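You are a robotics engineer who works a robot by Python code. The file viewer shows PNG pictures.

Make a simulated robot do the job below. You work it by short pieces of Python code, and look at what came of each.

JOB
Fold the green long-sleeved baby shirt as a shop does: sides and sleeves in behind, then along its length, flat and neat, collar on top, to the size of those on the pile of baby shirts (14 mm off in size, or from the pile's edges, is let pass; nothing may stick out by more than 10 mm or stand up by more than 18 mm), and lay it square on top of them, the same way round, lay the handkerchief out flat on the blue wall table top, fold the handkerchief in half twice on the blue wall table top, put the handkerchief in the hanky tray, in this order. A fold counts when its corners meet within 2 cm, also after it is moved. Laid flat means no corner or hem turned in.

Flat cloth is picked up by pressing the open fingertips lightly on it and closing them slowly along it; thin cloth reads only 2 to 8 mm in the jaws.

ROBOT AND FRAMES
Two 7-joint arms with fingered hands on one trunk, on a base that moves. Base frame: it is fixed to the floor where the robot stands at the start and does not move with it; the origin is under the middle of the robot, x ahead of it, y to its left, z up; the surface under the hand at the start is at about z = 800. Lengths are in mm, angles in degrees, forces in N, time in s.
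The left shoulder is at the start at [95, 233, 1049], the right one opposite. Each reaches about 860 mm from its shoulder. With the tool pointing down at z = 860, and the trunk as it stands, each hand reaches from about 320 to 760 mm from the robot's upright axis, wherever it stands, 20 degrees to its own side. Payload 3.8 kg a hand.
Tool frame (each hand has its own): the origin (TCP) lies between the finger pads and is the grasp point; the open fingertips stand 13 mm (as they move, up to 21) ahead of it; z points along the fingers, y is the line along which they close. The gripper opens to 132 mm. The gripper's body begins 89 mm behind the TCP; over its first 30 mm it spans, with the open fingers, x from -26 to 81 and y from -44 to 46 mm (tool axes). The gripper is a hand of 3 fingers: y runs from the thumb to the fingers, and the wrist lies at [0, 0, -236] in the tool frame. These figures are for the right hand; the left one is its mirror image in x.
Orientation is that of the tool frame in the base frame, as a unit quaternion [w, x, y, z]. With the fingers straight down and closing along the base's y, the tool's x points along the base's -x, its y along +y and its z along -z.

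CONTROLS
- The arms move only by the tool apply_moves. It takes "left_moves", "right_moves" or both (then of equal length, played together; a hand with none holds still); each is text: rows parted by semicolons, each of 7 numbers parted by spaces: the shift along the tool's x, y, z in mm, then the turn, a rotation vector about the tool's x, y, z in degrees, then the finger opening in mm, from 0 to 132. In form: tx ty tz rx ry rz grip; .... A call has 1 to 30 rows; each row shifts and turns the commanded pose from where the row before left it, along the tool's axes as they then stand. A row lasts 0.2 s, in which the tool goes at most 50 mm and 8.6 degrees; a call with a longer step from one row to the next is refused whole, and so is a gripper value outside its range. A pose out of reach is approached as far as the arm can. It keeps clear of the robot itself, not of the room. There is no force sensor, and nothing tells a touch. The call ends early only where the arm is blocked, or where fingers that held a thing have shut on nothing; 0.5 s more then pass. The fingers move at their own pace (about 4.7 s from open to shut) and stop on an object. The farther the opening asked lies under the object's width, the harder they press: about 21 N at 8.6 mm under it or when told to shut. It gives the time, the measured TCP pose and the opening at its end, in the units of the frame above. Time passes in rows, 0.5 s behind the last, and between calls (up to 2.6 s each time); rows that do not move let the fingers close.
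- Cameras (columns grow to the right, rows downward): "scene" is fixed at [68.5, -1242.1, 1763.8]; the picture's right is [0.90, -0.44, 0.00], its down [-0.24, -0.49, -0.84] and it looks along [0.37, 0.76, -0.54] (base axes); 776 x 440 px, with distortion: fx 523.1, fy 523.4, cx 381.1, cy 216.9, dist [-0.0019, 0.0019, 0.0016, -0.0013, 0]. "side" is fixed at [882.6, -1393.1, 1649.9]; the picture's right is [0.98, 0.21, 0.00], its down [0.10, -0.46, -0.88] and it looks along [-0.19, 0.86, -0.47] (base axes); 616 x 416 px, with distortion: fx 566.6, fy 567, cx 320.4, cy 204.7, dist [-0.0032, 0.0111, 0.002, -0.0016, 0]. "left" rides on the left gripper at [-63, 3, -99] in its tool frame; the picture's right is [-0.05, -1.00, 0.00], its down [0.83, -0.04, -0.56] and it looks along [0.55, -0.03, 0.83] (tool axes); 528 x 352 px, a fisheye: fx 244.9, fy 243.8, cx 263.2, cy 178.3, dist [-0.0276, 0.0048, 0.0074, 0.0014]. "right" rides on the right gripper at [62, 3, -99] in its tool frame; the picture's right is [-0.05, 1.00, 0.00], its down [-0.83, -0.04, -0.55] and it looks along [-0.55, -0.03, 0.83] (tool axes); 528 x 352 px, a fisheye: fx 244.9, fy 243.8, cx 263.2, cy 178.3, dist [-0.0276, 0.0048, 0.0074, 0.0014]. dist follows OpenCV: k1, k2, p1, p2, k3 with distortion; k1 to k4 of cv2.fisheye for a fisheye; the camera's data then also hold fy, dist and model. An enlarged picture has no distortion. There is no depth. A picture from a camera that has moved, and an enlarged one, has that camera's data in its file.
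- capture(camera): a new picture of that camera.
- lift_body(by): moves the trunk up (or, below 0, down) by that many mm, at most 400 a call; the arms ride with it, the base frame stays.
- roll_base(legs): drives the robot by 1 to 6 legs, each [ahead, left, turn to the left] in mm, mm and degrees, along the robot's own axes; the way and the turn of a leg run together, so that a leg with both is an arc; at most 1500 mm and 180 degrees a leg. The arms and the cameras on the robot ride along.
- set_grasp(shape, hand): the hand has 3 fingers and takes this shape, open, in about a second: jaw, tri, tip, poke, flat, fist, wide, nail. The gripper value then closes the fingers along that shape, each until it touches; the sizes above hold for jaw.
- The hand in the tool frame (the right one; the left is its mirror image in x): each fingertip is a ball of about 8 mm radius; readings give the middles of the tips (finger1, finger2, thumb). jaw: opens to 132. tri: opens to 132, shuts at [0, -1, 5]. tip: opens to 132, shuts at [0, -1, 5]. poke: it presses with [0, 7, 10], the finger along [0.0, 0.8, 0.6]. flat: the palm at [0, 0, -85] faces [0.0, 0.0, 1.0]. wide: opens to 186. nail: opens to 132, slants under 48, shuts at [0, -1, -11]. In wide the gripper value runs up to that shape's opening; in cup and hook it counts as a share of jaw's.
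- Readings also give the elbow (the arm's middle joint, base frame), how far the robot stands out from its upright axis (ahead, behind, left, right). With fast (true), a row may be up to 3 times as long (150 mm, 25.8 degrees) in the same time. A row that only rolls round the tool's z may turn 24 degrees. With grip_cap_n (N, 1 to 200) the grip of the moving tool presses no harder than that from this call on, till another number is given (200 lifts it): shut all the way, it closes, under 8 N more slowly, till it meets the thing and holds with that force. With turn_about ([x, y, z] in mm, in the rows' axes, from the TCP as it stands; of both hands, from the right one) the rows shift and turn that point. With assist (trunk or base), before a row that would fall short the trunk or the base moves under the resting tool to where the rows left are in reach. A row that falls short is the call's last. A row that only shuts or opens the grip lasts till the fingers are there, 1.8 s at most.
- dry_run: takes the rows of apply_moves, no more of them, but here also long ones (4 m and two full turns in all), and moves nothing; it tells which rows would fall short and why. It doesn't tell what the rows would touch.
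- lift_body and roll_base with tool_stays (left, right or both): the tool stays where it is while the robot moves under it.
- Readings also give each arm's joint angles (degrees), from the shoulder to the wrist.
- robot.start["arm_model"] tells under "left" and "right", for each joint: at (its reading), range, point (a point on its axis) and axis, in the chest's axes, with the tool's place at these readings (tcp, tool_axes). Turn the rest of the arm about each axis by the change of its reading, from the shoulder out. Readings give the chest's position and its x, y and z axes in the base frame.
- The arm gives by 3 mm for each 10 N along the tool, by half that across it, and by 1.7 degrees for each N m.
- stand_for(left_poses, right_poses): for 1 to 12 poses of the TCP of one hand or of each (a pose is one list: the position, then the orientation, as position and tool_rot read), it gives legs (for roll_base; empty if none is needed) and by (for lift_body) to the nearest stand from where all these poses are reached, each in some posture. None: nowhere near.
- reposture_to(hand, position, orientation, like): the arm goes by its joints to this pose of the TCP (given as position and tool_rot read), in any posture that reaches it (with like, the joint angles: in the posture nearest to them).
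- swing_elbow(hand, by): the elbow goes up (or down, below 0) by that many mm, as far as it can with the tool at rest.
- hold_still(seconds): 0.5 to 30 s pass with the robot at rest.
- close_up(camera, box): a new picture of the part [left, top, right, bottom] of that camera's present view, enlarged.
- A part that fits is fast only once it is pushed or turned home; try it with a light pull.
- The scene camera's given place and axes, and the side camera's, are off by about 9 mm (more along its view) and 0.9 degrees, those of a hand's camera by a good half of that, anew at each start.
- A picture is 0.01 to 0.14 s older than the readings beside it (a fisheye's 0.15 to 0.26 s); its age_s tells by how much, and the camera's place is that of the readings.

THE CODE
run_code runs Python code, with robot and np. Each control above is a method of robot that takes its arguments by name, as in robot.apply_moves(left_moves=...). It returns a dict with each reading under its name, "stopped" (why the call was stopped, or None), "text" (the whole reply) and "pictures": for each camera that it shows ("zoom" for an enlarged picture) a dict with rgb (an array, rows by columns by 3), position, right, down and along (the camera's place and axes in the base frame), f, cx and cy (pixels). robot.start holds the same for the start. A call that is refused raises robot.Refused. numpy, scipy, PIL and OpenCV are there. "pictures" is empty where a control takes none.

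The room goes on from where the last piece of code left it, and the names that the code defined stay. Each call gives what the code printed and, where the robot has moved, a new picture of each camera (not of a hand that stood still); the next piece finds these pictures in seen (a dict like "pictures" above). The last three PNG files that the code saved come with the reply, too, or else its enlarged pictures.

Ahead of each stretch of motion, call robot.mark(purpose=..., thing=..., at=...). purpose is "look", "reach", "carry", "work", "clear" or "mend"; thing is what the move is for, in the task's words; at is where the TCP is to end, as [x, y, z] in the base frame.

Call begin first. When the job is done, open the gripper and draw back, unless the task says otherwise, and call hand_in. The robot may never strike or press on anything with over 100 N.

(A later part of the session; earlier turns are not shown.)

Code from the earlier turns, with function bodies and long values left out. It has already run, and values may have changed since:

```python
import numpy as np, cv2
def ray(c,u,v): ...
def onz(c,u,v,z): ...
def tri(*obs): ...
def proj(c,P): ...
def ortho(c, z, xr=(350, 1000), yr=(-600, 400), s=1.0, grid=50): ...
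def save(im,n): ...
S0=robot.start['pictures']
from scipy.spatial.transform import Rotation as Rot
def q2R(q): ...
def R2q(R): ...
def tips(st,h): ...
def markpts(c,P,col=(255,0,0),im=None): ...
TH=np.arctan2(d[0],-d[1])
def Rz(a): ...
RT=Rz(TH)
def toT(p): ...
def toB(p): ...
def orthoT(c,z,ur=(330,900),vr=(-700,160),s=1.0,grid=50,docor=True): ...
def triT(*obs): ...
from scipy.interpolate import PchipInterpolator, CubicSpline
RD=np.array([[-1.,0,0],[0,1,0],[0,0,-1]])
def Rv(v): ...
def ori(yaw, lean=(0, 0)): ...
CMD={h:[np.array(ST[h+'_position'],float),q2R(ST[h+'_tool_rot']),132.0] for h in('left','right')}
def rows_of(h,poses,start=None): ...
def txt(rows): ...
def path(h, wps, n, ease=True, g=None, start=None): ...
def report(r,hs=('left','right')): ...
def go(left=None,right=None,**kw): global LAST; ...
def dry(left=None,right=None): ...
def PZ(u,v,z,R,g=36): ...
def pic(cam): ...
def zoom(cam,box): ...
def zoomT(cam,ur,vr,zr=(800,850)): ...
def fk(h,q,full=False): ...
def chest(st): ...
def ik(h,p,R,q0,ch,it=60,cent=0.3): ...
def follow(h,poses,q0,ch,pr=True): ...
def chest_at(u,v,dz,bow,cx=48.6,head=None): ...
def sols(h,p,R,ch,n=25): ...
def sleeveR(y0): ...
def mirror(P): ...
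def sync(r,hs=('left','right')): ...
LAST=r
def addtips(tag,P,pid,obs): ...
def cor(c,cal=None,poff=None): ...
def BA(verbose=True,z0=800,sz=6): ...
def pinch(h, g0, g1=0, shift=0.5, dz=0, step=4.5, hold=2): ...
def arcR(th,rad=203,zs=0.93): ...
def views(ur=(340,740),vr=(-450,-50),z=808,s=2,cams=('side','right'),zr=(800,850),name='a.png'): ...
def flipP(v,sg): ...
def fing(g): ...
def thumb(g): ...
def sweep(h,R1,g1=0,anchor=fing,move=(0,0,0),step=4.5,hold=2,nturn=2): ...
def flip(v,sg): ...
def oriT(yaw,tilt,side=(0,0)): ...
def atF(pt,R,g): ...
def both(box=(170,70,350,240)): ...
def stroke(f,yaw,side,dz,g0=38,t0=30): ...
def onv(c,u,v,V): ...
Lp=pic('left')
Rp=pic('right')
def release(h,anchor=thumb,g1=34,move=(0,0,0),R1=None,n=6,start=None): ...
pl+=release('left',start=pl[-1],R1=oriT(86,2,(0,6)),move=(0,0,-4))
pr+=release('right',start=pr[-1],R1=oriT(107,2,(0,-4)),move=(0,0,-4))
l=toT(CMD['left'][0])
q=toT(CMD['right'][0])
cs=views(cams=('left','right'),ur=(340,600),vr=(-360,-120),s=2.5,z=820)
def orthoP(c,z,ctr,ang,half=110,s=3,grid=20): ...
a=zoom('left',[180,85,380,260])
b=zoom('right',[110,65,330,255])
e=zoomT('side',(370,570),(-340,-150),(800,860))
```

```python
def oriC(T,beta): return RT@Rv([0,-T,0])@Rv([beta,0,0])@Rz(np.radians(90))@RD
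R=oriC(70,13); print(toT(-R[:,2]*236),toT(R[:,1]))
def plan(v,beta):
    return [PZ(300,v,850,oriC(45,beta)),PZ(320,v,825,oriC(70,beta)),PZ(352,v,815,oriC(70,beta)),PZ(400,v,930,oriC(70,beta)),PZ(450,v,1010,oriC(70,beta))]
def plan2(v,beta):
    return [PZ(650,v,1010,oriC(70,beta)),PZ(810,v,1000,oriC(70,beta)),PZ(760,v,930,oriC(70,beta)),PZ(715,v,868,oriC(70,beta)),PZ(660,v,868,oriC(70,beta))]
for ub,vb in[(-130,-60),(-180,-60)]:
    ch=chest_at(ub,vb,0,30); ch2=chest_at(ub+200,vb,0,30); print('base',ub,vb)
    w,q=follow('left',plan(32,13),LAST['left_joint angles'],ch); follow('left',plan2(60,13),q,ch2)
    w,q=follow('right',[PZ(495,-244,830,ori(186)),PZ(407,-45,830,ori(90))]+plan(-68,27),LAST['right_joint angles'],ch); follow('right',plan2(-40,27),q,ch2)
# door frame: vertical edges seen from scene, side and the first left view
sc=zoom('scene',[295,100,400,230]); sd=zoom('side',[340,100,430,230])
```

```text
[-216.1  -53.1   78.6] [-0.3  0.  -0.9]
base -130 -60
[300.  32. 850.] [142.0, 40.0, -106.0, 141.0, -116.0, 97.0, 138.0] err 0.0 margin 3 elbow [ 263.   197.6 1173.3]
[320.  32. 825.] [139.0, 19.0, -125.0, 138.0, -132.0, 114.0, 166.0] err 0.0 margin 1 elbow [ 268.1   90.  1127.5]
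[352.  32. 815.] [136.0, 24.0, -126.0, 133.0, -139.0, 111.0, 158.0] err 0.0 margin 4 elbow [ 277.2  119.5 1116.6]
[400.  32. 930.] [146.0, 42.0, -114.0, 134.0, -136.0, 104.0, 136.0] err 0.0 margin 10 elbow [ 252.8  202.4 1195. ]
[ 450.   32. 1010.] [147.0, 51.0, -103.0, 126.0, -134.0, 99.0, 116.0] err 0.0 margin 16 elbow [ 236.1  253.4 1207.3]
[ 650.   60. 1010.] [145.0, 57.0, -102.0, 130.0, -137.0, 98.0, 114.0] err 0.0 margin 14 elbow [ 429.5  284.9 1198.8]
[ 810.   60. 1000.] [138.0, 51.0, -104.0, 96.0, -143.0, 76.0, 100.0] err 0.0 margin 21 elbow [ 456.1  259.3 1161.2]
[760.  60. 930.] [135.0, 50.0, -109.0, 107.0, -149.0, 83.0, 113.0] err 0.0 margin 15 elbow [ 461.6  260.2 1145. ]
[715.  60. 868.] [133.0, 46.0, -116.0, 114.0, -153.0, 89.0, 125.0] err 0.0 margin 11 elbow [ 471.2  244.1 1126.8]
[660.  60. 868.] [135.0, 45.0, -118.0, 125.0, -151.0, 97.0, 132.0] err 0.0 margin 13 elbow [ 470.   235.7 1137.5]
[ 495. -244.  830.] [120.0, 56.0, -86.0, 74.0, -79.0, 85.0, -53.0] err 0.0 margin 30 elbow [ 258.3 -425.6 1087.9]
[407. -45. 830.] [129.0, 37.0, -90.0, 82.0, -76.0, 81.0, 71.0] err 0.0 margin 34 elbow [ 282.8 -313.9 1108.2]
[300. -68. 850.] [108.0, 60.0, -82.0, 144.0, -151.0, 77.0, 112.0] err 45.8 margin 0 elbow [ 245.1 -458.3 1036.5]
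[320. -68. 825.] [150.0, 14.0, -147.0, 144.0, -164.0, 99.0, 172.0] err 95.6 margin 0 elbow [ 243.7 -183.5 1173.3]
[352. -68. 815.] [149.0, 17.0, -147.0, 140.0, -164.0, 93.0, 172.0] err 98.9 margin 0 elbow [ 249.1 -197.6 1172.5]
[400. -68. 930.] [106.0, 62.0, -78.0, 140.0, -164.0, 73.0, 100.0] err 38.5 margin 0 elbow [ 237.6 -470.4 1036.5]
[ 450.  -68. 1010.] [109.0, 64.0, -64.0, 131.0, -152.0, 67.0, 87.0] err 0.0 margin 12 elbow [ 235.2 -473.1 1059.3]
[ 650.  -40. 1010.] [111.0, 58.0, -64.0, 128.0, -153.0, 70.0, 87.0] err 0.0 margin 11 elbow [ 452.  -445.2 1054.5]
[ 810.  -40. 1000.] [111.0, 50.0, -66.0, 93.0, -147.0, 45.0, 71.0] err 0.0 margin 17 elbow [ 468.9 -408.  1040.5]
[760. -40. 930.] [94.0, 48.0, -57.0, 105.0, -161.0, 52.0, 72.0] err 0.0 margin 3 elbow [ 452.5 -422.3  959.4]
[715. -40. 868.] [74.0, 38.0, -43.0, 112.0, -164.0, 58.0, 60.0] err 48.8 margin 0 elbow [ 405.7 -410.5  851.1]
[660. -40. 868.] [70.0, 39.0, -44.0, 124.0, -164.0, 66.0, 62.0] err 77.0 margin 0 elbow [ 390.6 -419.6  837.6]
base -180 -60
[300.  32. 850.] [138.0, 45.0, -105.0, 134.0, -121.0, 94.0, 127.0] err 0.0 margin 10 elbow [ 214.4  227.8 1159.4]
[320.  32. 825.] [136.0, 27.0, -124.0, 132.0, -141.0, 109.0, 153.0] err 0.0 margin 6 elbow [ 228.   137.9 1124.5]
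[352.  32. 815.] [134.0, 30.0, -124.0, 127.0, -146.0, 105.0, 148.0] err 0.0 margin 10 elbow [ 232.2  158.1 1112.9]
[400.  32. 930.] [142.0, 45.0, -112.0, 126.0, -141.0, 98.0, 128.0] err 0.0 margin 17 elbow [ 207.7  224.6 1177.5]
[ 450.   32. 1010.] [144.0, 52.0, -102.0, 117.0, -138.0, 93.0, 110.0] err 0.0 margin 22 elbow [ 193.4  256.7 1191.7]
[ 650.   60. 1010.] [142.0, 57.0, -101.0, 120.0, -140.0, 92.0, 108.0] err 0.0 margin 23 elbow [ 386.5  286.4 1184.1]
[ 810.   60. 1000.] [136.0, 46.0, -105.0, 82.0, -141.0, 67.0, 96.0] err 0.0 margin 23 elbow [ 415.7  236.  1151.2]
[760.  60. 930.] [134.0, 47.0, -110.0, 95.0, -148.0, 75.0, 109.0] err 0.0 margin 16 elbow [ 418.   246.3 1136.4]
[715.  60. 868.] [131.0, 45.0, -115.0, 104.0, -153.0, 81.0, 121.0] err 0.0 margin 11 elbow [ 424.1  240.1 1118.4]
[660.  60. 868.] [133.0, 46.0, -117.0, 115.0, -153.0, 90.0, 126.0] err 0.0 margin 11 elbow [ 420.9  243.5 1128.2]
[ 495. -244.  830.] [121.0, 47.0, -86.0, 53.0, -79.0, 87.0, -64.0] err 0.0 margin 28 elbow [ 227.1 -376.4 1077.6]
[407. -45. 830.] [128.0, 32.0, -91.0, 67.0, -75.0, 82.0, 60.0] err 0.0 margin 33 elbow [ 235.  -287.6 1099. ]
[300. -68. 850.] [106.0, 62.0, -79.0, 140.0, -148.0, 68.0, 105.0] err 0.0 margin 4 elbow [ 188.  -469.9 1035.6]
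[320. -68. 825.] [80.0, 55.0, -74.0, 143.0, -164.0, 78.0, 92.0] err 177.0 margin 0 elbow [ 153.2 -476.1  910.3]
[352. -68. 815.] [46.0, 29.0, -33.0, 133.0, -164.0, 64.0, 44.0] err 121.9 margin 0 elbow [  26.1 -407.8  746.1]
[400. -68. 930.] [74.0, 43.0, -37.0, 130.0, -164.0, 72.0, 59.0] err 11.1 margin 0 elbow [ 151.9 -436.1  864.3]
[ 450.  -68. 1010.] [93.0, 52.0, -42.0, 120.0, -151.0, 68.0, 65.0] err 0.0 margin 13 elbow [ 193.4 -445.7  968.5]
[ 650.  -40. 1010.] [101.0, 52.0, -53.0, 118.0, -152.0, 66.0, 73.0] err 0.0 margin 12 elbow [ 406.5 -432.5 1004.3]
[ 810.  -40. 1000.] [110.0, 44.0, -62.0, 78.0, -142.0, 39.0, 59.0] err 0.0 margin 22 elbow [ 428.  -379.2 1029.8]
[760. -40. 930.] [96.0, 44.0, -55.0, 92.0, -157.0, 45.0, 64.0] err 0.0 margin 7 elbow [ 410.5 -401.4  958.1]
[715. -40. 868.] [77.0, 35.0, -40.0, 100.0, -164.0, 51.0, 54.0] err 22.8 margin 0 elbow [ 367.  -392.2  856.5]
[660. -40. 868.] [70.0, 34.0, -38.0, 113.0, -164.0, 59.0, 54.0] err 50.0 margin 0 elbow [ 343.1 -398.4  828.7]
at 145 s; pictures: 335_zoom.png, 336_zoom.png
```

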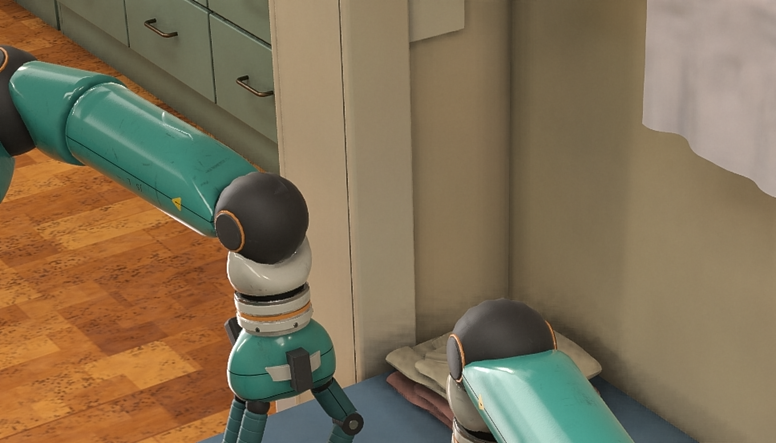

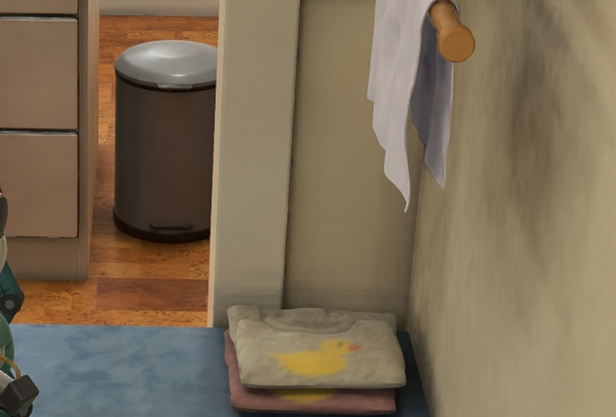

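```python
def vline(*obs):
    A=[];b=[]
    for c,u,v in obs:
        o,d=ray(cor(c),u,v); o=toT(o); d=toT(d); n=np.array([-d[1],d[0]]); n/=np.linalg.norm(n); A.append(n); b.append(n@o[:2])
    return np.linalg.lstsq(np.array(A),np.array(b),rcond=None)[0]
print('casing front',vline((sc,356,250),(sd,217,250)),'dark line',vline((sc,350,250),(sd,217,250)),'casing back',vline((sc,413,250),(sd,285,250)),'corner',vline((sc,510,200),(sd,412,250)))
def plan(v,beta,T=45):
    return [PZ(335,v,880,oriC(T,beta)),PZ(342,v,811,oriC(T,beta)),PZ(356,v,822,oriC(T,beta)),PZ(400,v,930,oriC(T,beta)),PZ(450,v,1010,oriC(T+10,beta))]
def plan2(v,beta,T=45):
    return [PZ(650,v,1010,oriC(T+10,beta)),PZ(810,v,1000,oriC(T+10,beta)),PZ(760,v,930,oriC(T+5,beta)),PZ(722,v,868,oriC(T+5,beta)),PZ(660,v,868,oriC(T,beta))]
for ub,vb,fw in[(-150,-60,170),(-170,0,170)]:
    ch=chest_at(ub,vb,0,30); ch2=chest_at(ub+fw,vb,0,30); print('base',ub,vb)
    w,q=follow('left',plan(32,15),LAST['left_joint angles'],ch); follow('left',plan2(60,15),q,ch2)
    w,q=follow('right',[PZ(407,-45,830,ori(90))]+plan(-68,29),LAST['right_joint angles'],ch); follow('right',plan2(-40,29),q,ch2)
```

```text
casing front [678.2 132.8] dark line [678.8 145.1] casing back [746.6 133.2] corner [874.7 138.8]
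base -150 -60
[335.  32. 880.] [142.0, 46.0, -103.0, 132.0, -115.0, 95.0, 124.0] err 0.0 margin 12 elbow [ 235.8  228.3 1180.4]
[342.  32. 811.] [134.0, 41.0, -109.0, 129.0, -125.0, 94.0, 128.0] err 0.0 margin 15 elbow [ 255.3  212.  1132.7]
[356.  32. 822.] [135.0, 43.0, -108.0, 128.0, -124.0, 93.0, 125.0] err 0.0 margin 16 elbow [ 252.8  220.5 1137.5]
[400.  32. 930.] [142.0, 51.0, -98.0, 121.0, -114.0, 93.0, 106.0] err 0.0 margin 22 elbow [ 227.2  254.6 1185.3]
[ 450.   32. 1010.] [145.0, 53.0, -95.0, 114.0, -119.0, 94.0, 99.0] err 0.0 margin 21 elbow [ 217.4  260.2 1201.1]
[ 650.   60. 1010.] [142.0, 57.0, -94.0, 111.0, -123.0, 91.0, 94.0] err 0.0 margin 24 elbow [ 385.9  284.  1187.3]
[ 810.   60. 1000.] [135.0, 43.0, -96.0, 70.0, -124.0, 71.0, 73.0] err 0.0 margin 35 elbow [ 420.1  217.8 1147.7]
[760.  60. 930.] [132.0, 47.0, -98.0, 84.0, -124.0, 75.0, 82.0] err 0.0 margin 38 elbow [ 419.9  241.6 1133.5]
[722.  60. 868.] [129.0, 47.0, -102.0, 94.0, -130.0, 76.0, 94.0] err 0.0 margin 34 elbow [ 422.2  251.3 1115.2]
[660.  60. 868.] [131.0, 51.0, -100.0, 106.0, -125.0, 83.0, 97.0] err 0.0 margin 32 elbow [ 414.1  268.1 1128.4]
[407. -45. 830.] [128.0, 35.0, -88.0, 76.0, -77.0, 82.0, 67.0] err 0.0 margin 33 elbow [ 264.7 -306.  1099.8]
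[335. -68. 880.] [109.0, 65.0, -76.0, 140.0, -142.0, 65.0, 102.0] err 0.0 margin 4 elbow [ 211.1 -479.6 1053.5]
[342. -68. 811.] [87.0, 58.0, -66.0, 136.0, -153.0, 67.0, 92.0] err 0.0 margin 8 elbow [ 195.7 -481.6  950.4]
[356. -68. 822.] [84.0, 57.0, -59.0, 134.0, -149.0, 68.0, 86.0] err 0.0 margin 10 elbow [ 192.1 -479.5  936.1]
[400. -68. 930.] [101.0, 61.0, -55.0, 127.0, -128.0, 67.0, 81.0] err 0.0 margin 17 elbow [ 214.7 -473.8 1020.3]
[ 450.  -68. 1010.] [109.0, 62.0, -56.0, 119.0, -127.0, 64.0, 75.0] err 0.0 margin 25 elbow [ 218.8 -467.4 1061.2]
[ 650.  -40. 1010.] [114.0, 57.0, -61.0, 111.0, -128.0, 60.0, 74.0] err 0.0 margin 33 elbow [ 404.4 -438.1 1071.2]
[ 810.  -40. 1000.] [119.0, 44.0, -69.0, 68.0, -110.0, 42.0, 44.0] err 0.0 margin 51 elbow [ 430.7 -362.9 1073.9]
[760. -40. 930.] [115.0, 49.0, -74.0, 82.0, -117.0, 41.0, 59.0] err 0.0 margin 47 elbow [ 423.3 -394.6 1057. ]
[722. -40. 868.] [108.0, 51.0, -75.0, 93.0, -132.0, 41.0, 72.0] err 0.0 margin 32 elbow [ 416.2 -413.9 1023.6]
[660. -40. 868.] [107.0, 54.0, -73.0, 105.0, -131.0, 49.0, 78.0] err 0.0 margin 33 elbow [ 407.7 -433.9 1028. ]
base -170 0
[335.  32. 880.] [143.0, 36.0, -102.0, 120.0, -112.0, 93.0, 121.0] err 0.0 margin 22 elbow [ 221.9  232.1 1178.7]
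[342.  32. 811.] [136.0, 32.0, -107.0, 117.0, -120.0, 92.0, 126.0] err 0.0 margin 23 elbow [ 237.5  217.  1132.5]
[356.  32. 822.] [136.0, 33.0, -106.0, 116.0, -119.0, 91.0, 122.0] err 0.0 margin 24 elbow [ 236.6  224.1 1136.8]
[400.  32. 930.] [143.0, 40.0, -98.0, 109.0, -111.0, 91.0, 105.0] err 0.0 margin 24 elbow [ 218.6  254.4 1184.3]
[ 450.   32. 1010.] [146.0, 42.0, -96.0, 102.0, -118.0, 92.0, 99.0] err 0.0 margin 23 elbow [ 209.8  258.8 1201.5]
[ 650.   60. 1010.] [143.0, 45.0, -95.0, 100.0, -121.0, 89.0, 94.0] err 0.0 margin 26 elbow [ 382.2  282.5 1190.5]
[ 810.   60. 1000.] [136.0, 30.0, -97.0, 52.0, -120.0, 69.0, 69.0] err 0.0 margin 34 elbow [ 405.4  203.9 1136.6]
[760.  60. 930.] [134.0, 35.0, -99.0, 69.0, -121.0, 73.0, 80.0] err 0.0 margin 36 elbow [ 409.2  235.3 1127.3]
[722.  60. 868.] [131.0, 36.0, -103.0, 81.0, -126.0, 75.0, 92.0] err 0.0 margin 38 elbow [ 412.5  247.9 1111.2]
[660.  60. 868.] [133.0, 40.0, -101.0, 94.0, -121.0, 81.0, 96.0] err 0.0 margin 34 elbow [ 407.4  266.3 1127.3]
[407. -45. 830.] [126.0, 43.0, -89.0, 79.0, -78.0, 82.0, 61.0] err 0.0 margin 33 elbow [ 239.8 -290.8 1099.6]
[335. -68. 880.] [103.0, 78.0, -72.0, 140.0, -137.0, 54.0, 92.0] err 0.0 margin 4 elbow [ 140.9 -476.  1059.3]
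[342. -68. 811.] [78.0, 69.0, -56.0, 136.0, -147.0, 57.0, 83.0] err 0.0 margin 8 elbow [ 129.8 -474.3  957.3]
[356. -68. 822.] [73.0, 65.0, -47.0, 133.0, -142.0, 60.0, 75.0] err 0.0 margin 11 elbow [ 127.4 -468.2  934.7]
[400. -68. 930.] [91.0, 68.0, -45.0, 125.0, -121.0, 63.0, 69.0] err 0.0 margin 19 elbow [ 158.7 -457.5 1006.5]
[ 450.  -68. 1010.] [100.0, 68.0, -46.0, 118.0, -121.0, 60.0, 63.0] err 0.0 margin 26 elbow [ 170.8 -446.3 1040. ]
[ 650.  -40. 1010.] [105.0, 63.0, -52.0, 110.0, -123.0, 58.0, 63.0] err 0.0 margin 34 elbow [ 362.9 -417.4 1047.7]
[ 810.  -40. 1000.] [114.0, 47.0, -60.0, 65.0, -105.0, 44.0, 30.0] err 0.0 margin 56 elbow [ 405.4 -328.1 1055.4]
[760. -40. 930.] [109.0, 53.0, -66.0, 80.0, -110.0, 42.0, 45.0] err 0.0 margin 54 elbow [ 391.6 -366.1 1038.1]
[722. -40. 868.] [103.0, 56.0, -69.0, 91.0, -124.0, 38.0, 59.0] err 0.0 margin 40 elbow [ 378.8 -389.4 1012.9]
[660. -40. 868.] [102.0, 62.0, -68.0, 104.0, -124.0, 45.0, 67.0] err 0.0 margin 40 elbow [ 364.8 -413.8 1020.8]
at 145 s; pictures: none, as the robot has not moved
```

```python
save(np.hstack([orthoT(S0['left'],0,(-1100,500),(-1000,700),0.45,100),orthoT(S0['side'],0,(-1100,500),(-1000,700),0.45,100)]),'a.png')
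save(orthoT(pic('right'),0,(-1100,500),(-1000,700),0.45,100),'b.png')
```

```text
at 145 s; pictures: a.png, b.png
```

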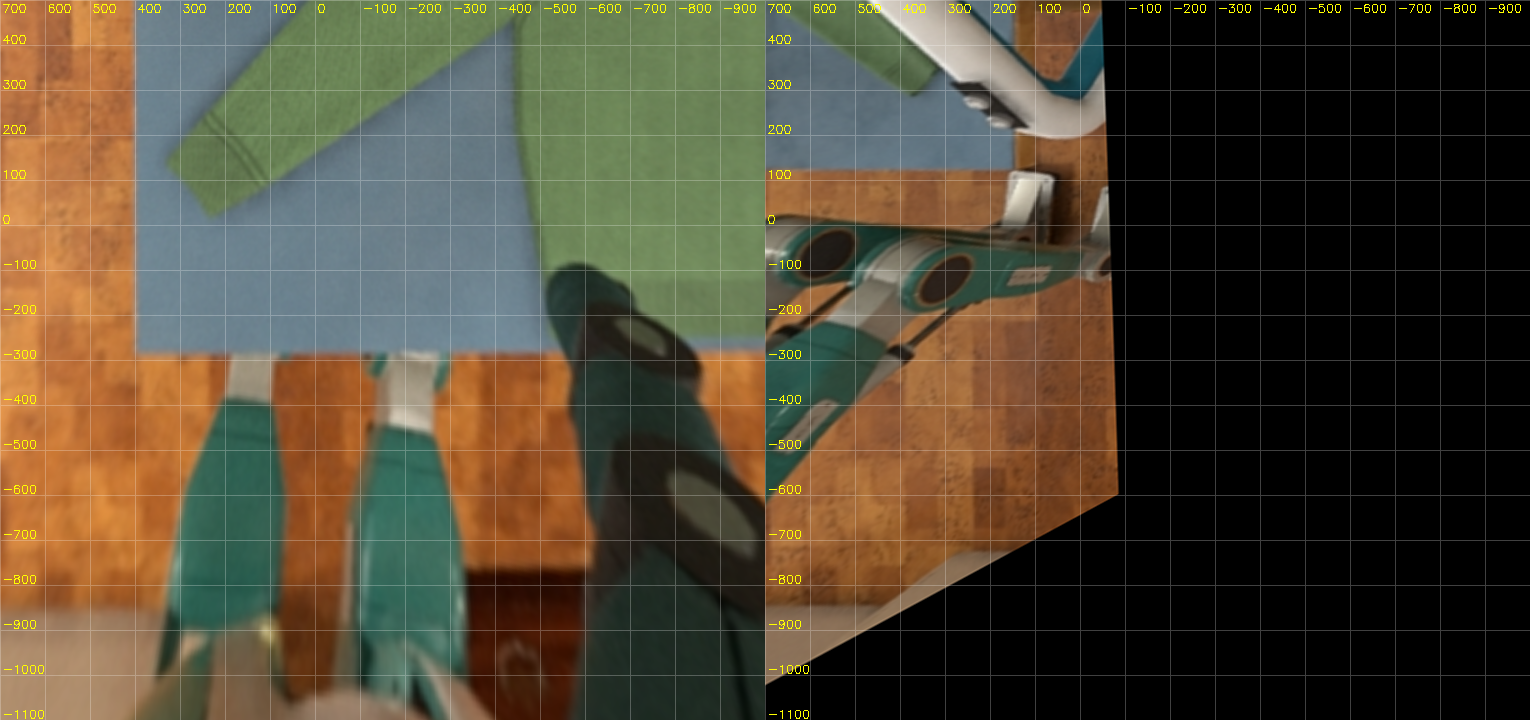

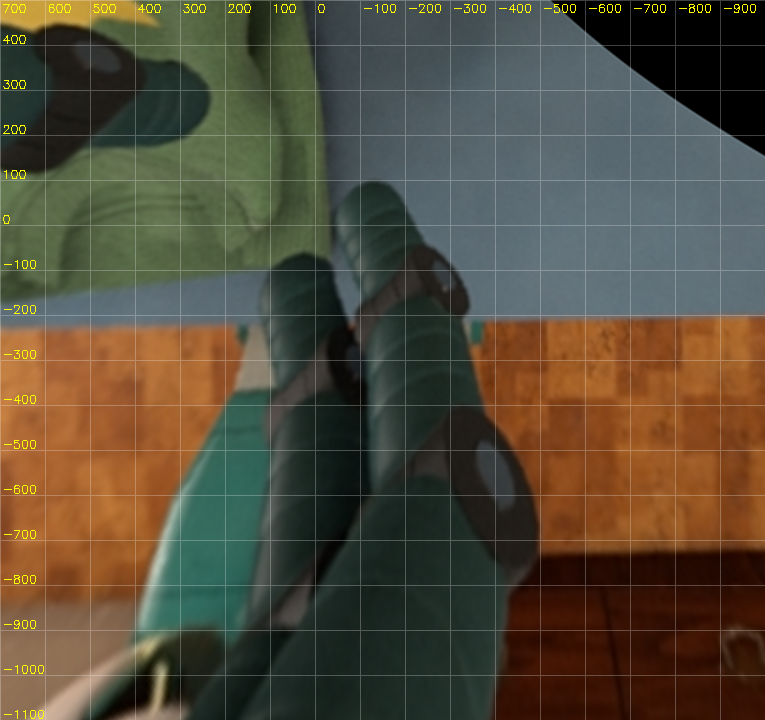

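```python
def baseT(st):
    x,y,h=st['robot x, y, heading']; return toT([x,y,0])[:2],h
def roll_to(u,v,**kw):
    global LAST
    b,h=baseT(LAST); d=Rz(TH-np.radians(h))@np.array([u-b[0],v-b[1],0])
    r=robot.roll_base(legs=[[float(d[0]),float(d[1]),0.0]],**kw); LAST=r; sync(r); print('stopped',r['stopped'],'base',baseT(r)); report(r); return r
PC=np.array([460,-248,0.]); PA=6.0
def pk(x,y,z=0): return PC+Rz(np.radians(PA))@np.array([x,y,z])
robot.mark(purpose='reach',thing='green baby shirt (to slide it to the table edge)',at=[float(x) for x in toB(pk(35,0,830))])
r=roll_to(-175,-70,tool_stays='right')
r=go(right=path('right',[(pk(33,-25,895),ori(176)),(pk(35,0,868),ori(186)),(pk(35,0,829),ori(186))],16,g=75),grip_cap_n=200)
e=zoomT('side',(350,600),(-340,-150),(800,880)); b=zoom('right',[100,20,430,300])
```

```text
stopped None base (array([-181.5,  -67.3]), 10.4)
left T [240.2  20.4 914.9] err [0. 0. 0.] rot err 0.0 w 33.6 tips [[-12.0, 25.2, 6.1], [12.7, 24.2, 4.4], [-0.2, -25.5, 3.6]] tipz [907.  912.2 911.5] q [137.1, 69.7, -87.6, 120.8, -66.8, 76.2, 74.3]
right T [ 468.4 -362.2  915. ] err [0. 0. 0.] rot err 0.0 w 34.3 tips [[12.3, 26.0, 5.5], [-12.3, 25.4, 5.8], [0.1, -26.0, 3.7]] tipz [906.6 908.2 913.3] q [121.5, 63.8, -77.8, 58.6, -76.1, 95.1, -22.1]
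t 154.5
right T [ 495.5 -244.8  830.6] err [ 0.7 -0.5  1.6] rot err 0.4 w 74.4 tips [[12.0, 45.4, 4.6], [-11.6, 44.7, 4.7], [0.5, -46.9, 3.9]] tipz [826.1 826.1 826.5] q [118.5, 44.2, -79.5, 50.9, -84.3, 89.8, -63.2]
at 154 s; pictures: scene, right, left, side, 341_zoom.png, 342_zoom.png
```

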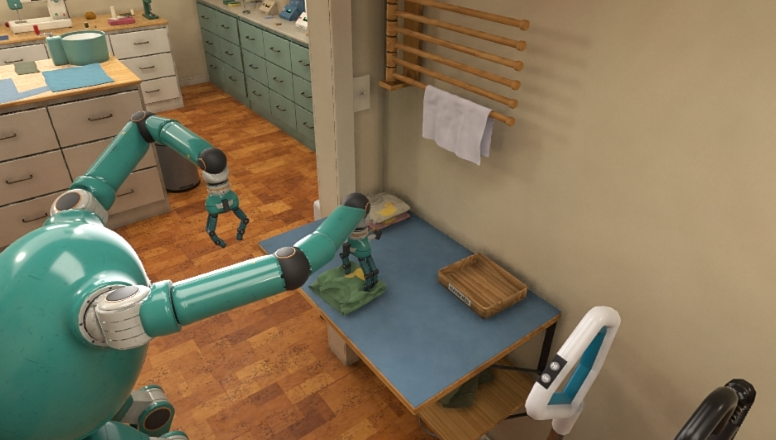

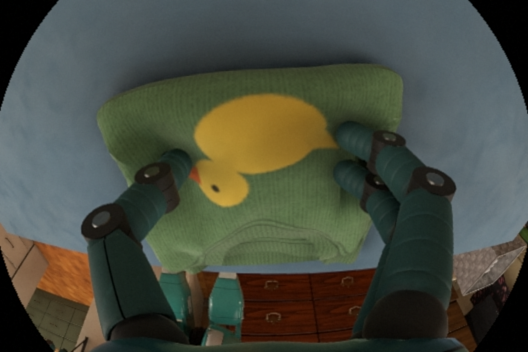

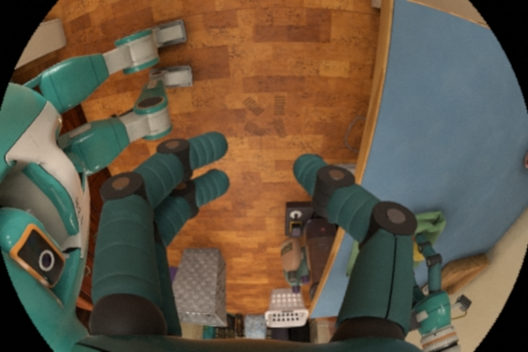

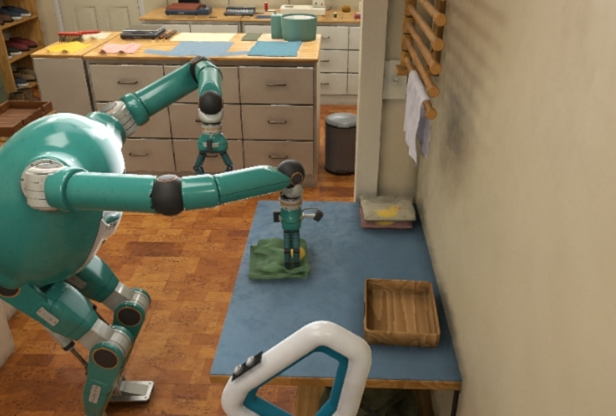

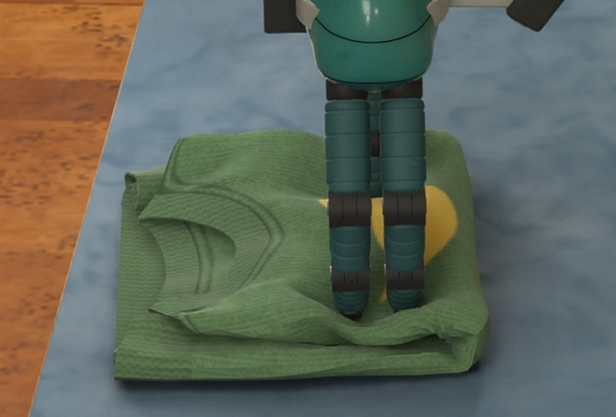

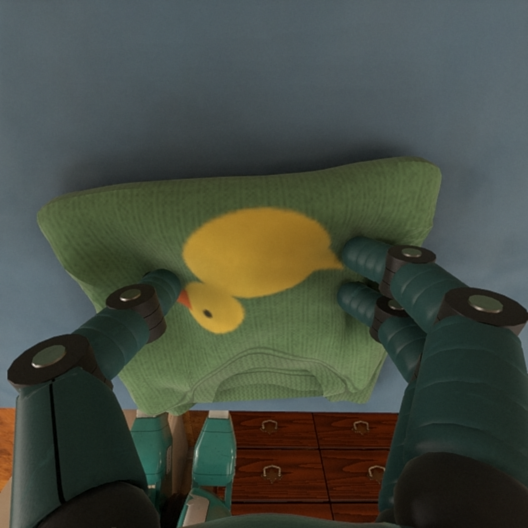

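```python
def slideP(cu,cv,ang,z=829.3): return (np.array([cu,cv,z])+Rz(np.radians(ang))@np.array([35,0,0]),ori(180+ang))
robot.mark(purpose='carry',thing='green baby shirt (sliding to the table edge)',at=[float(x) for x in toB([409,-45,829])])
pr=path('right',[slideP(475,-205,-12),slideP(480,-150,-38),slideP(472,-85,-68),slideP(448,-32,-87),slideP(409,-12,-90)],28)
pl=path('left',[([275,45,890],oriC(45,15))],28,g=48)
r=go(left=pl,right=pr)
e=zoomT('side',(300,520),(-110,90),(790,870)); d=zoomT('scene',(300,520),(-110,90),(790,870)); b=zoom('right',[100,20,430,300])
save(e['rgb'],'a.png');save(d['rgb'],'b.png');save(b['rgb'],'c.png')
```

```text
t 160.5
left T [275.7  44.5 889.5] err [ 0.7 -0.5 -0.5] rot err 0.5 w 47.5 tips [[-12.0, 32.2, 4.5], [11.8, 32.2, 5.2], [0.1, -33.0, 3.4]] tipz [866.  861.1 910.3] q [143.9, 49.9, -102.9, 140.1, -112.7, 96.8, 126.8]
right T [410.3 -48.  829.3] err [ 1.3 -1.   0. ] rot err 0.4 w 75.6 tips [[12.0, 45.4, 4.6], [-11.6, 44.7, 4.7], [0.5, -46.9, 3.9]] tipz [824.7 824.5 825.4] q [124.2, 29.3, -82.4, 62.9, -81.9, 87.3, 59.8]
at 161 s; pictures: scene, right, left, side, a.png, b.png, c.png
```

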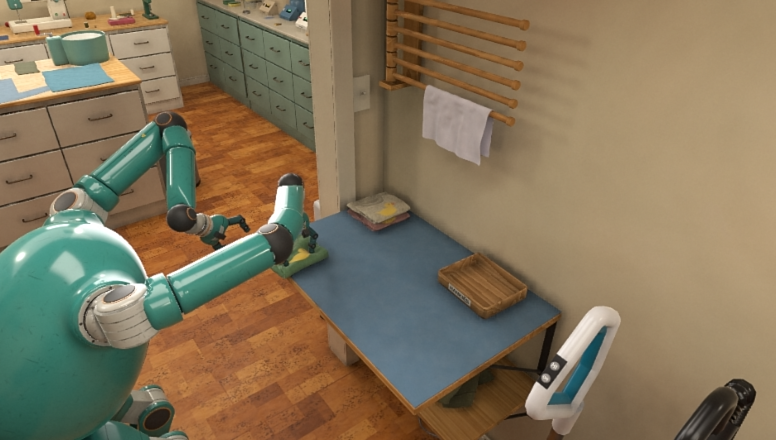

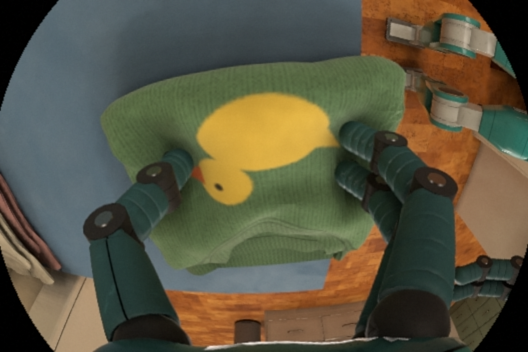

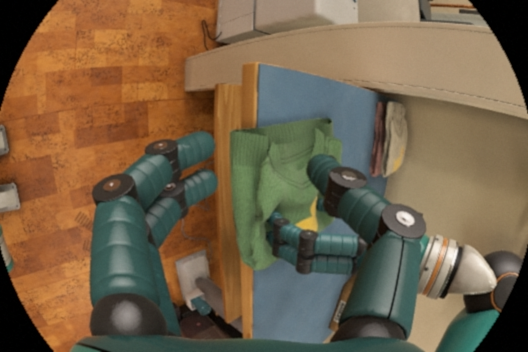

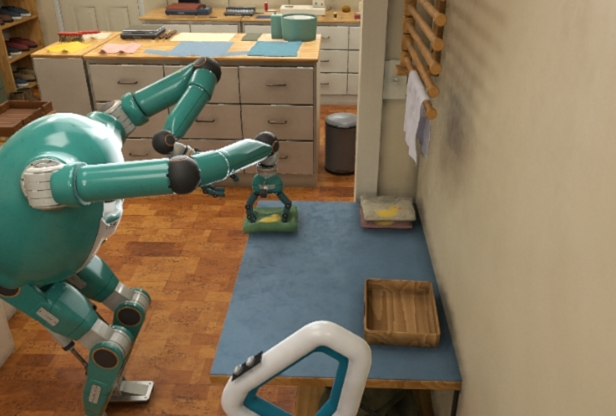

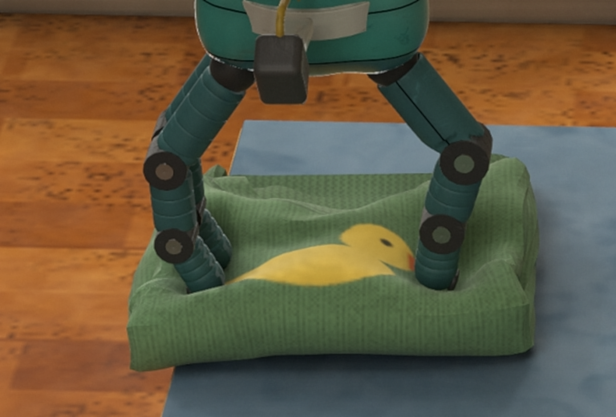

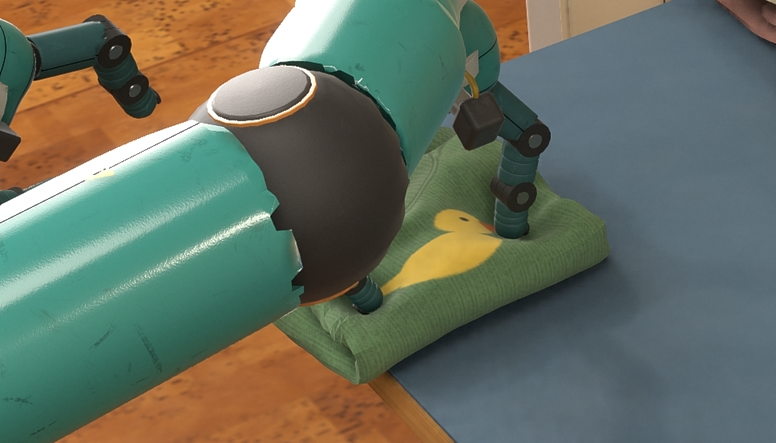

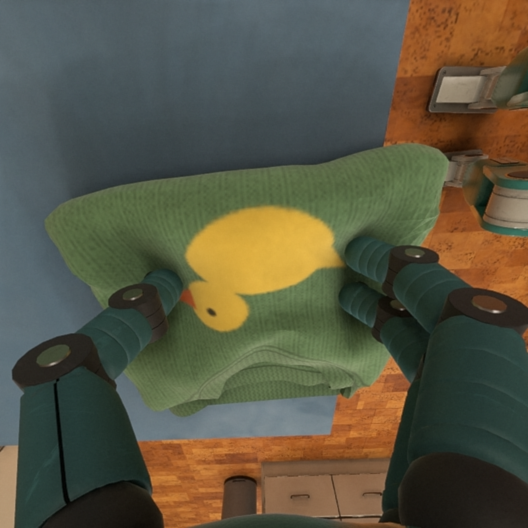

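```python
robot.mark(purpose='reach',thing='green baby shirt, near side',at=[float(x) for x in toB([345,-68,815])])
pr=path('right',[([409,-47,880],ori(90)),([365,-65,900],oriC(25,18)),([330,-72,880],oriC(42,27))],14,g=[75]*3+[48]*11)
_=dry(right=pr)
if 'every row' in _['text']:
    r=go(right=pr)
    e=zoomT('side',(300,520),(-110,90),(790,870)); a=zoom('left',[190,90,390,290]); b=zoom('right',[130,60,350,280])
    save(e['rgb'],'a.png');save(np.hstack([a['rgb'],b['rgb']]),'b.png')
    save(np.hstack([orthoT(a,812,(290,520),(-120,110),3,25),orthoT(b,812,(290,520),(-120,110),3,25)]),'c.png')
```

```text
every row is in reach
right fingertips at the last pose, as now bent (base frame): [[313.0, -24.0, 842.0], [302.0, -4.0, 851.0], [374.0, -2.0, 908.0]]
t 163.7
right T [330.5 -72.8 880. ] err [ 0.5 -0.8  0. ] rot err 0.1 w 47.5 tips [[12.5, 31.9, 5.4], [-12.3, 31.2, 4.6], [-0.1, -32.3, 4.0]] tipz [850.9 860.2 899. ] q [115.5, 63.0, -79.4, 133.0, -134.2, 61.7, 100.2]
at 164 s; pictures: scene, right, side, a.png, b.png, c.png
```

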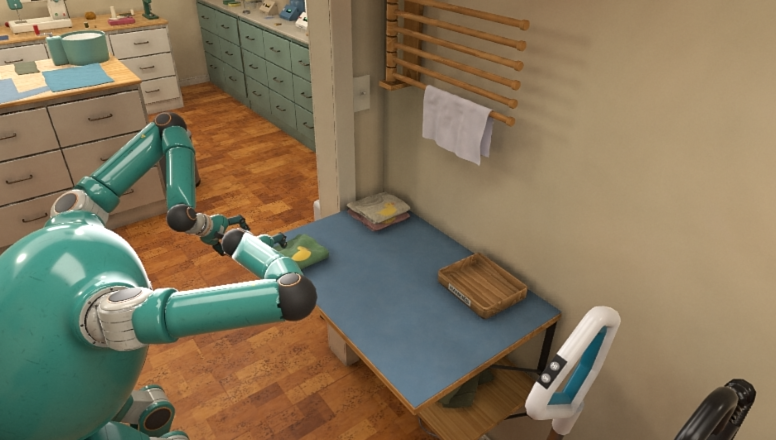

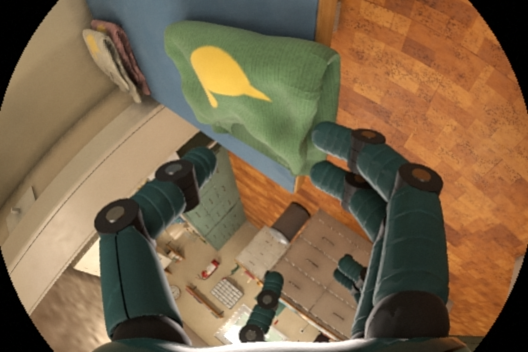

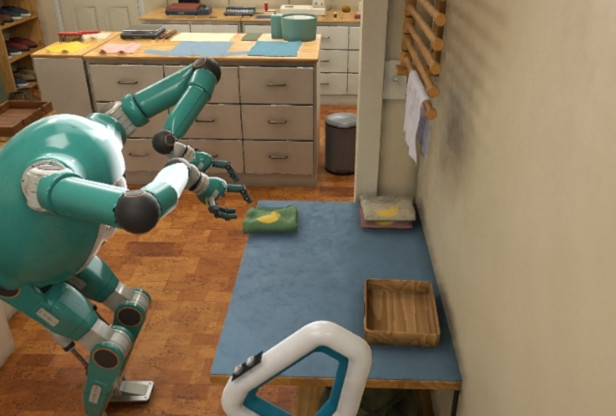

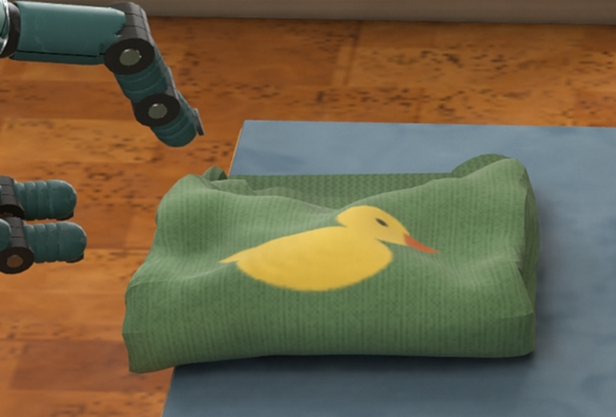

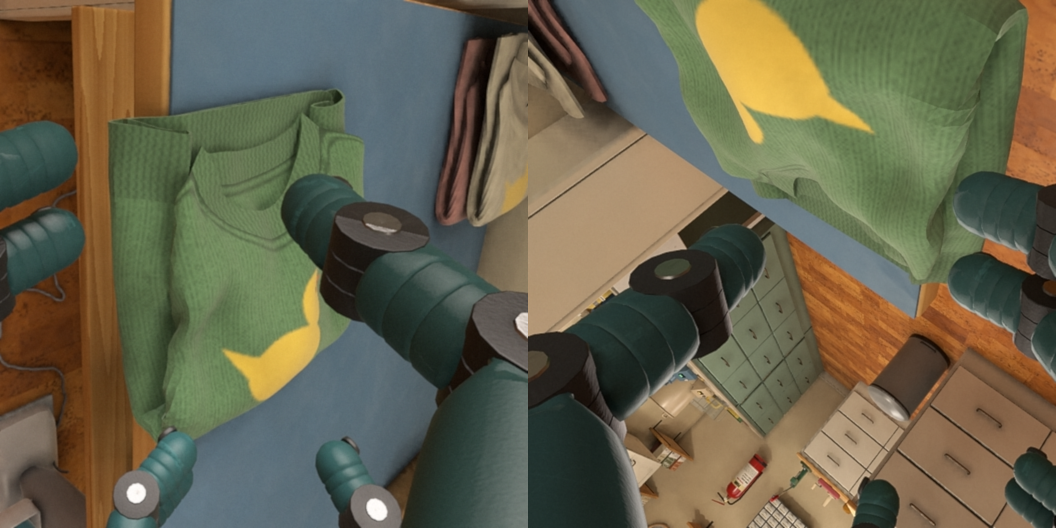

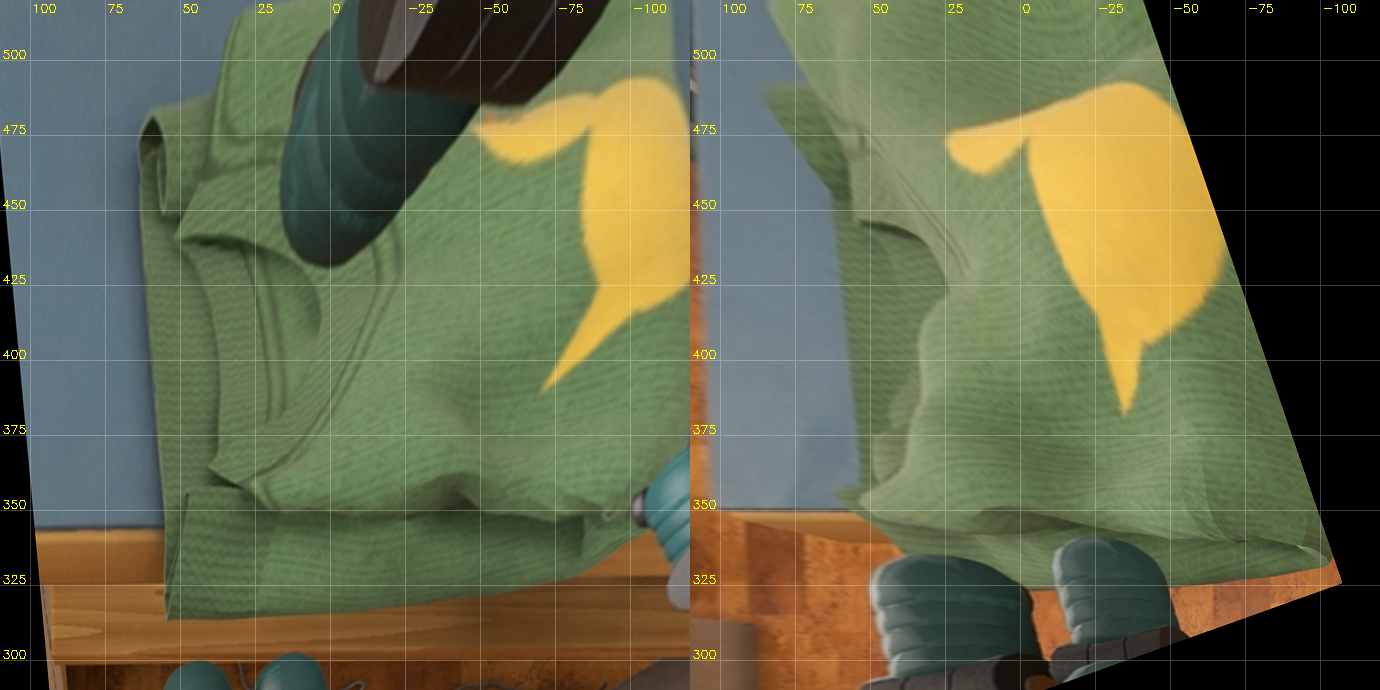

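```python
b2=zoom('right',[220,20,380,190]); a2=zoom('left',[215,110,325,285]); d=zoomT('scene',(300,520),(-110,90),(790,870))
save(np.hstack([a2['rgb'],b2['rgb']]),'a.png'); save(d['rgb'],'b.png')
print('tail',triT((a,222,349),(b,875-528,133),(e,219,262)))
for z in (802,): print('table edge',toT(onz(cor(a),170,100,z)),toT(onz(cor(b),915-528,317,z)))
```

```text
tail (array([369.7, -54.6, 827.3]), [1.1, 1.8, 1.7])
table edge [354.1  60.1 802. ] [355.7 123.5 802. ]
at 164 s; pictures: a.png, b.png
```

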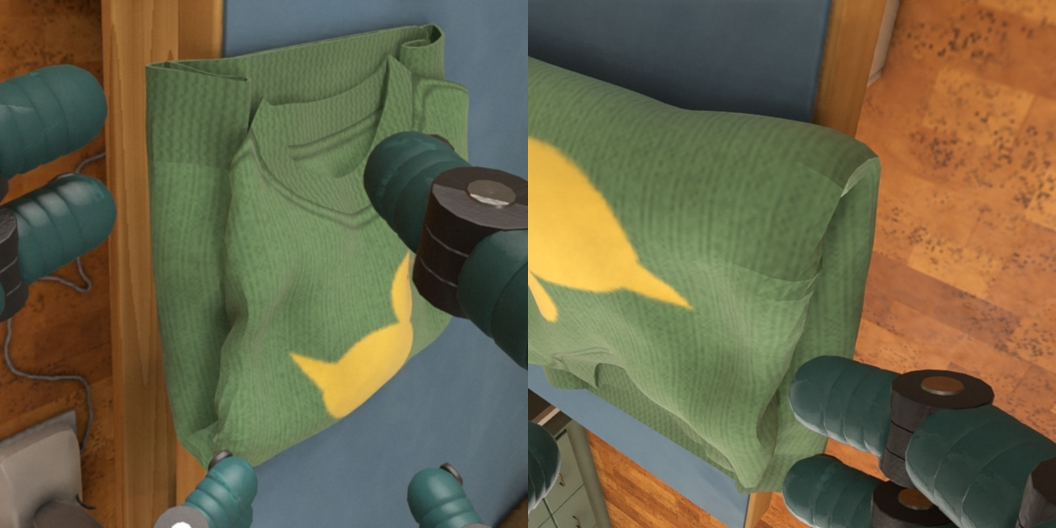

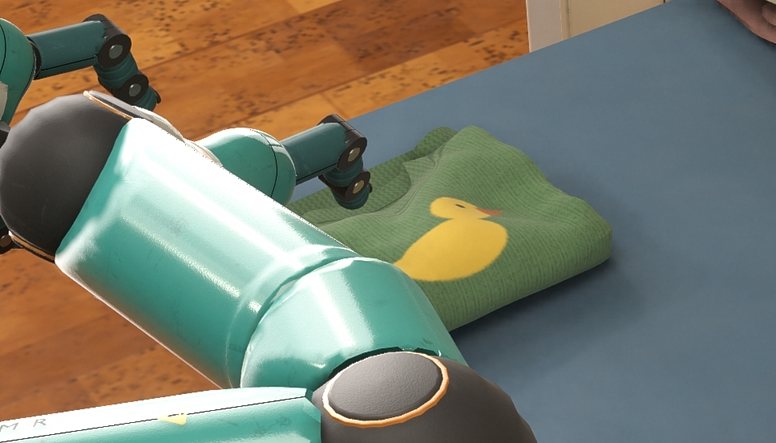

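```python
print('shoulder corner',triT((a2,232,163),(b2,752-528,489)))
print('flap inner corner',triT((a2,249,80),(e,222,167)))
print('nose near bottom',triT((b2,878-528,158),(e,132,371)))
print('nose near top',triT((b2,843-528,196),(e,125,325)))
print('top roll kink',triT((b2,820-528,270),(a2,222,420)))
print('far hem corner',triT((a2,440,27),(d,443,128)),'far shoulder',triT((a2,468,88),(d,475,125)))
print('far nose',triT((d,611,250),(e,532,348)))
for z in(790,795,800,805): print(z,toT(onz(cor(a2),146,67,z)),toT(onz(cor(a2),153,280,z)),toT(onz(cor(b2),865-528,260,z)))
```

```text
shoulder corner (array([340.1,  23.8, 824.8]), [1.5, 1.5])
flap inner corner (array([357. ,  47.9, 813.8]), [1.4, 1.4])
nose near bottom (array([339.3, -92.1, 796. ]), [0.7, 0.7])
nose near top (array([337.2, -94.2, 817.1]), [2.0, 2.0])
top roll kink (array([339.1, -76.4, 819.8]), [3.2, 3.2])
far hem corner (array([479.2,  62.9, 813.1]), [0.9, 0.9]) far shoulder (array([486.1,  36.6, 827.1]), [0.6, 0.6])
far nose (array([499.1, -83.6, 807. ]), [0.5, 0.5])
790 [330.5  50.3 790. ] [333.9 -28.1 790. ] [337.  -61.7 790. ]
795 [326.7  51.1 795. ] [330.  -25.1 795. ] [335.1 -65.8 795. ]
800 [322.9  52.  800. ] [326.1 -22.1 800. ] [333.2 -70.  800. ]
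805 [319.1  52.8 805. ] [322.2 -19.2 805. ] [331.3 -74.1 805. ]
at 164 s; pictures: none, as the robot has not moved
```

```python
RL=oriC(45,13); RR=oriC(45,29)
def fpath(h,R,pts,n):
    # pts: (u,v,z,g) of the fingertips' middle; the opening runs with the path
    p0,R0,g0=CMD[h]; f0=toT(p0+R0@fing(g0)); P=np.array([np.r_[f0,g0]]+[list(p) for p in pts],float)
    d=np.maximum(np.linalg.norm(np.diff(P[:,:3],axis=0),axis=1),2.0*np.abs(np.diff(P[:,3])))+1e-6; s=np.r_[0,np.cumsum(d)]/d.sum(); f=PchipInterpolator(s,P)
    w=Rot.from_matrix(R0.T@R).as_rotvec(); out=[]
    for t in np.arange(1,n+1)/n:
        x=f(t); Rk=R0@Rot.from_rotvec(w*min(1,2*t)).as_matrix(); out.append((toB(x[:3])-Rk@fing(max(x[3],8)),Rk,float(max(0,x[3]))))
    return out
pl=fpath('left',RL,[(292,16,812,76),(312,14,779,76),(343,14,779,76)],14)
pr=fpath('right',RR,[(306,-74,820,76),(316,-74,777,76),(339,-74,776,76)],14)
_=dry(left=pl,right=pr)
if 'every row' in _['text']:
    r=go(left=pl,right=pr)
    print(toT(tips(r,'left')),toT(tips(r,'right')))
    e=zoomT('side',(290,460),(-110,90),(770,870)); a,b=both((110,40,400,280)); save(e['rgb'],'b.png')
```

```text
every row is in reach
left fingertips at the last pose, as now bent (base frame): [[341.0, 90.0, 791.0], [349.0, 68.0, 787.0], [390.0, 87.0, 835.0]]
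right fingertips at the last pose, as now bent (base frame): [[363.0, -18.0, 782.0], [352.0, 1.0, 791.0], [402.0, -1.0, 832.0]]
t 166.8
left T [373.2  13.4 814.7] err [ 0.9  0.6 -0.5] rot err 0.3 w 74.6 tips [[-11.8, 45.9, 4.8], [12.7, 45.5, 4.7], [0.4, -48.0, 3.7]] tipz [780.9 777.3 845.9] q [134.0, 44.0, -109.0, 119.4, -126.2, 85.5, 118.0]
right T [369.9 -76.9 811.6] err [ 1.2 -0.5 -0.2] rot err 0.1 w 75.4 tips [[12.2, 46.1, 5.6], [-11.5, 44.2, 5.1], [-0.8, -45.8, 3.7]] tipz [771.4 781.2 841.9] q [104.2, 60.9, -82.3, 124.8, -149.5, 52.3, 98.4]
[[342.   25.9 780.9]
 [346.2   2.1 777.3]
 [409.8  14.  845.9]] [[344.8 -84.9 771.4]
 [337.7 -64.4 781.2]
 [404.3 -74.4 841.9]]
at 167 s; pictures: scene, right, left, side, a.png, b.png
```

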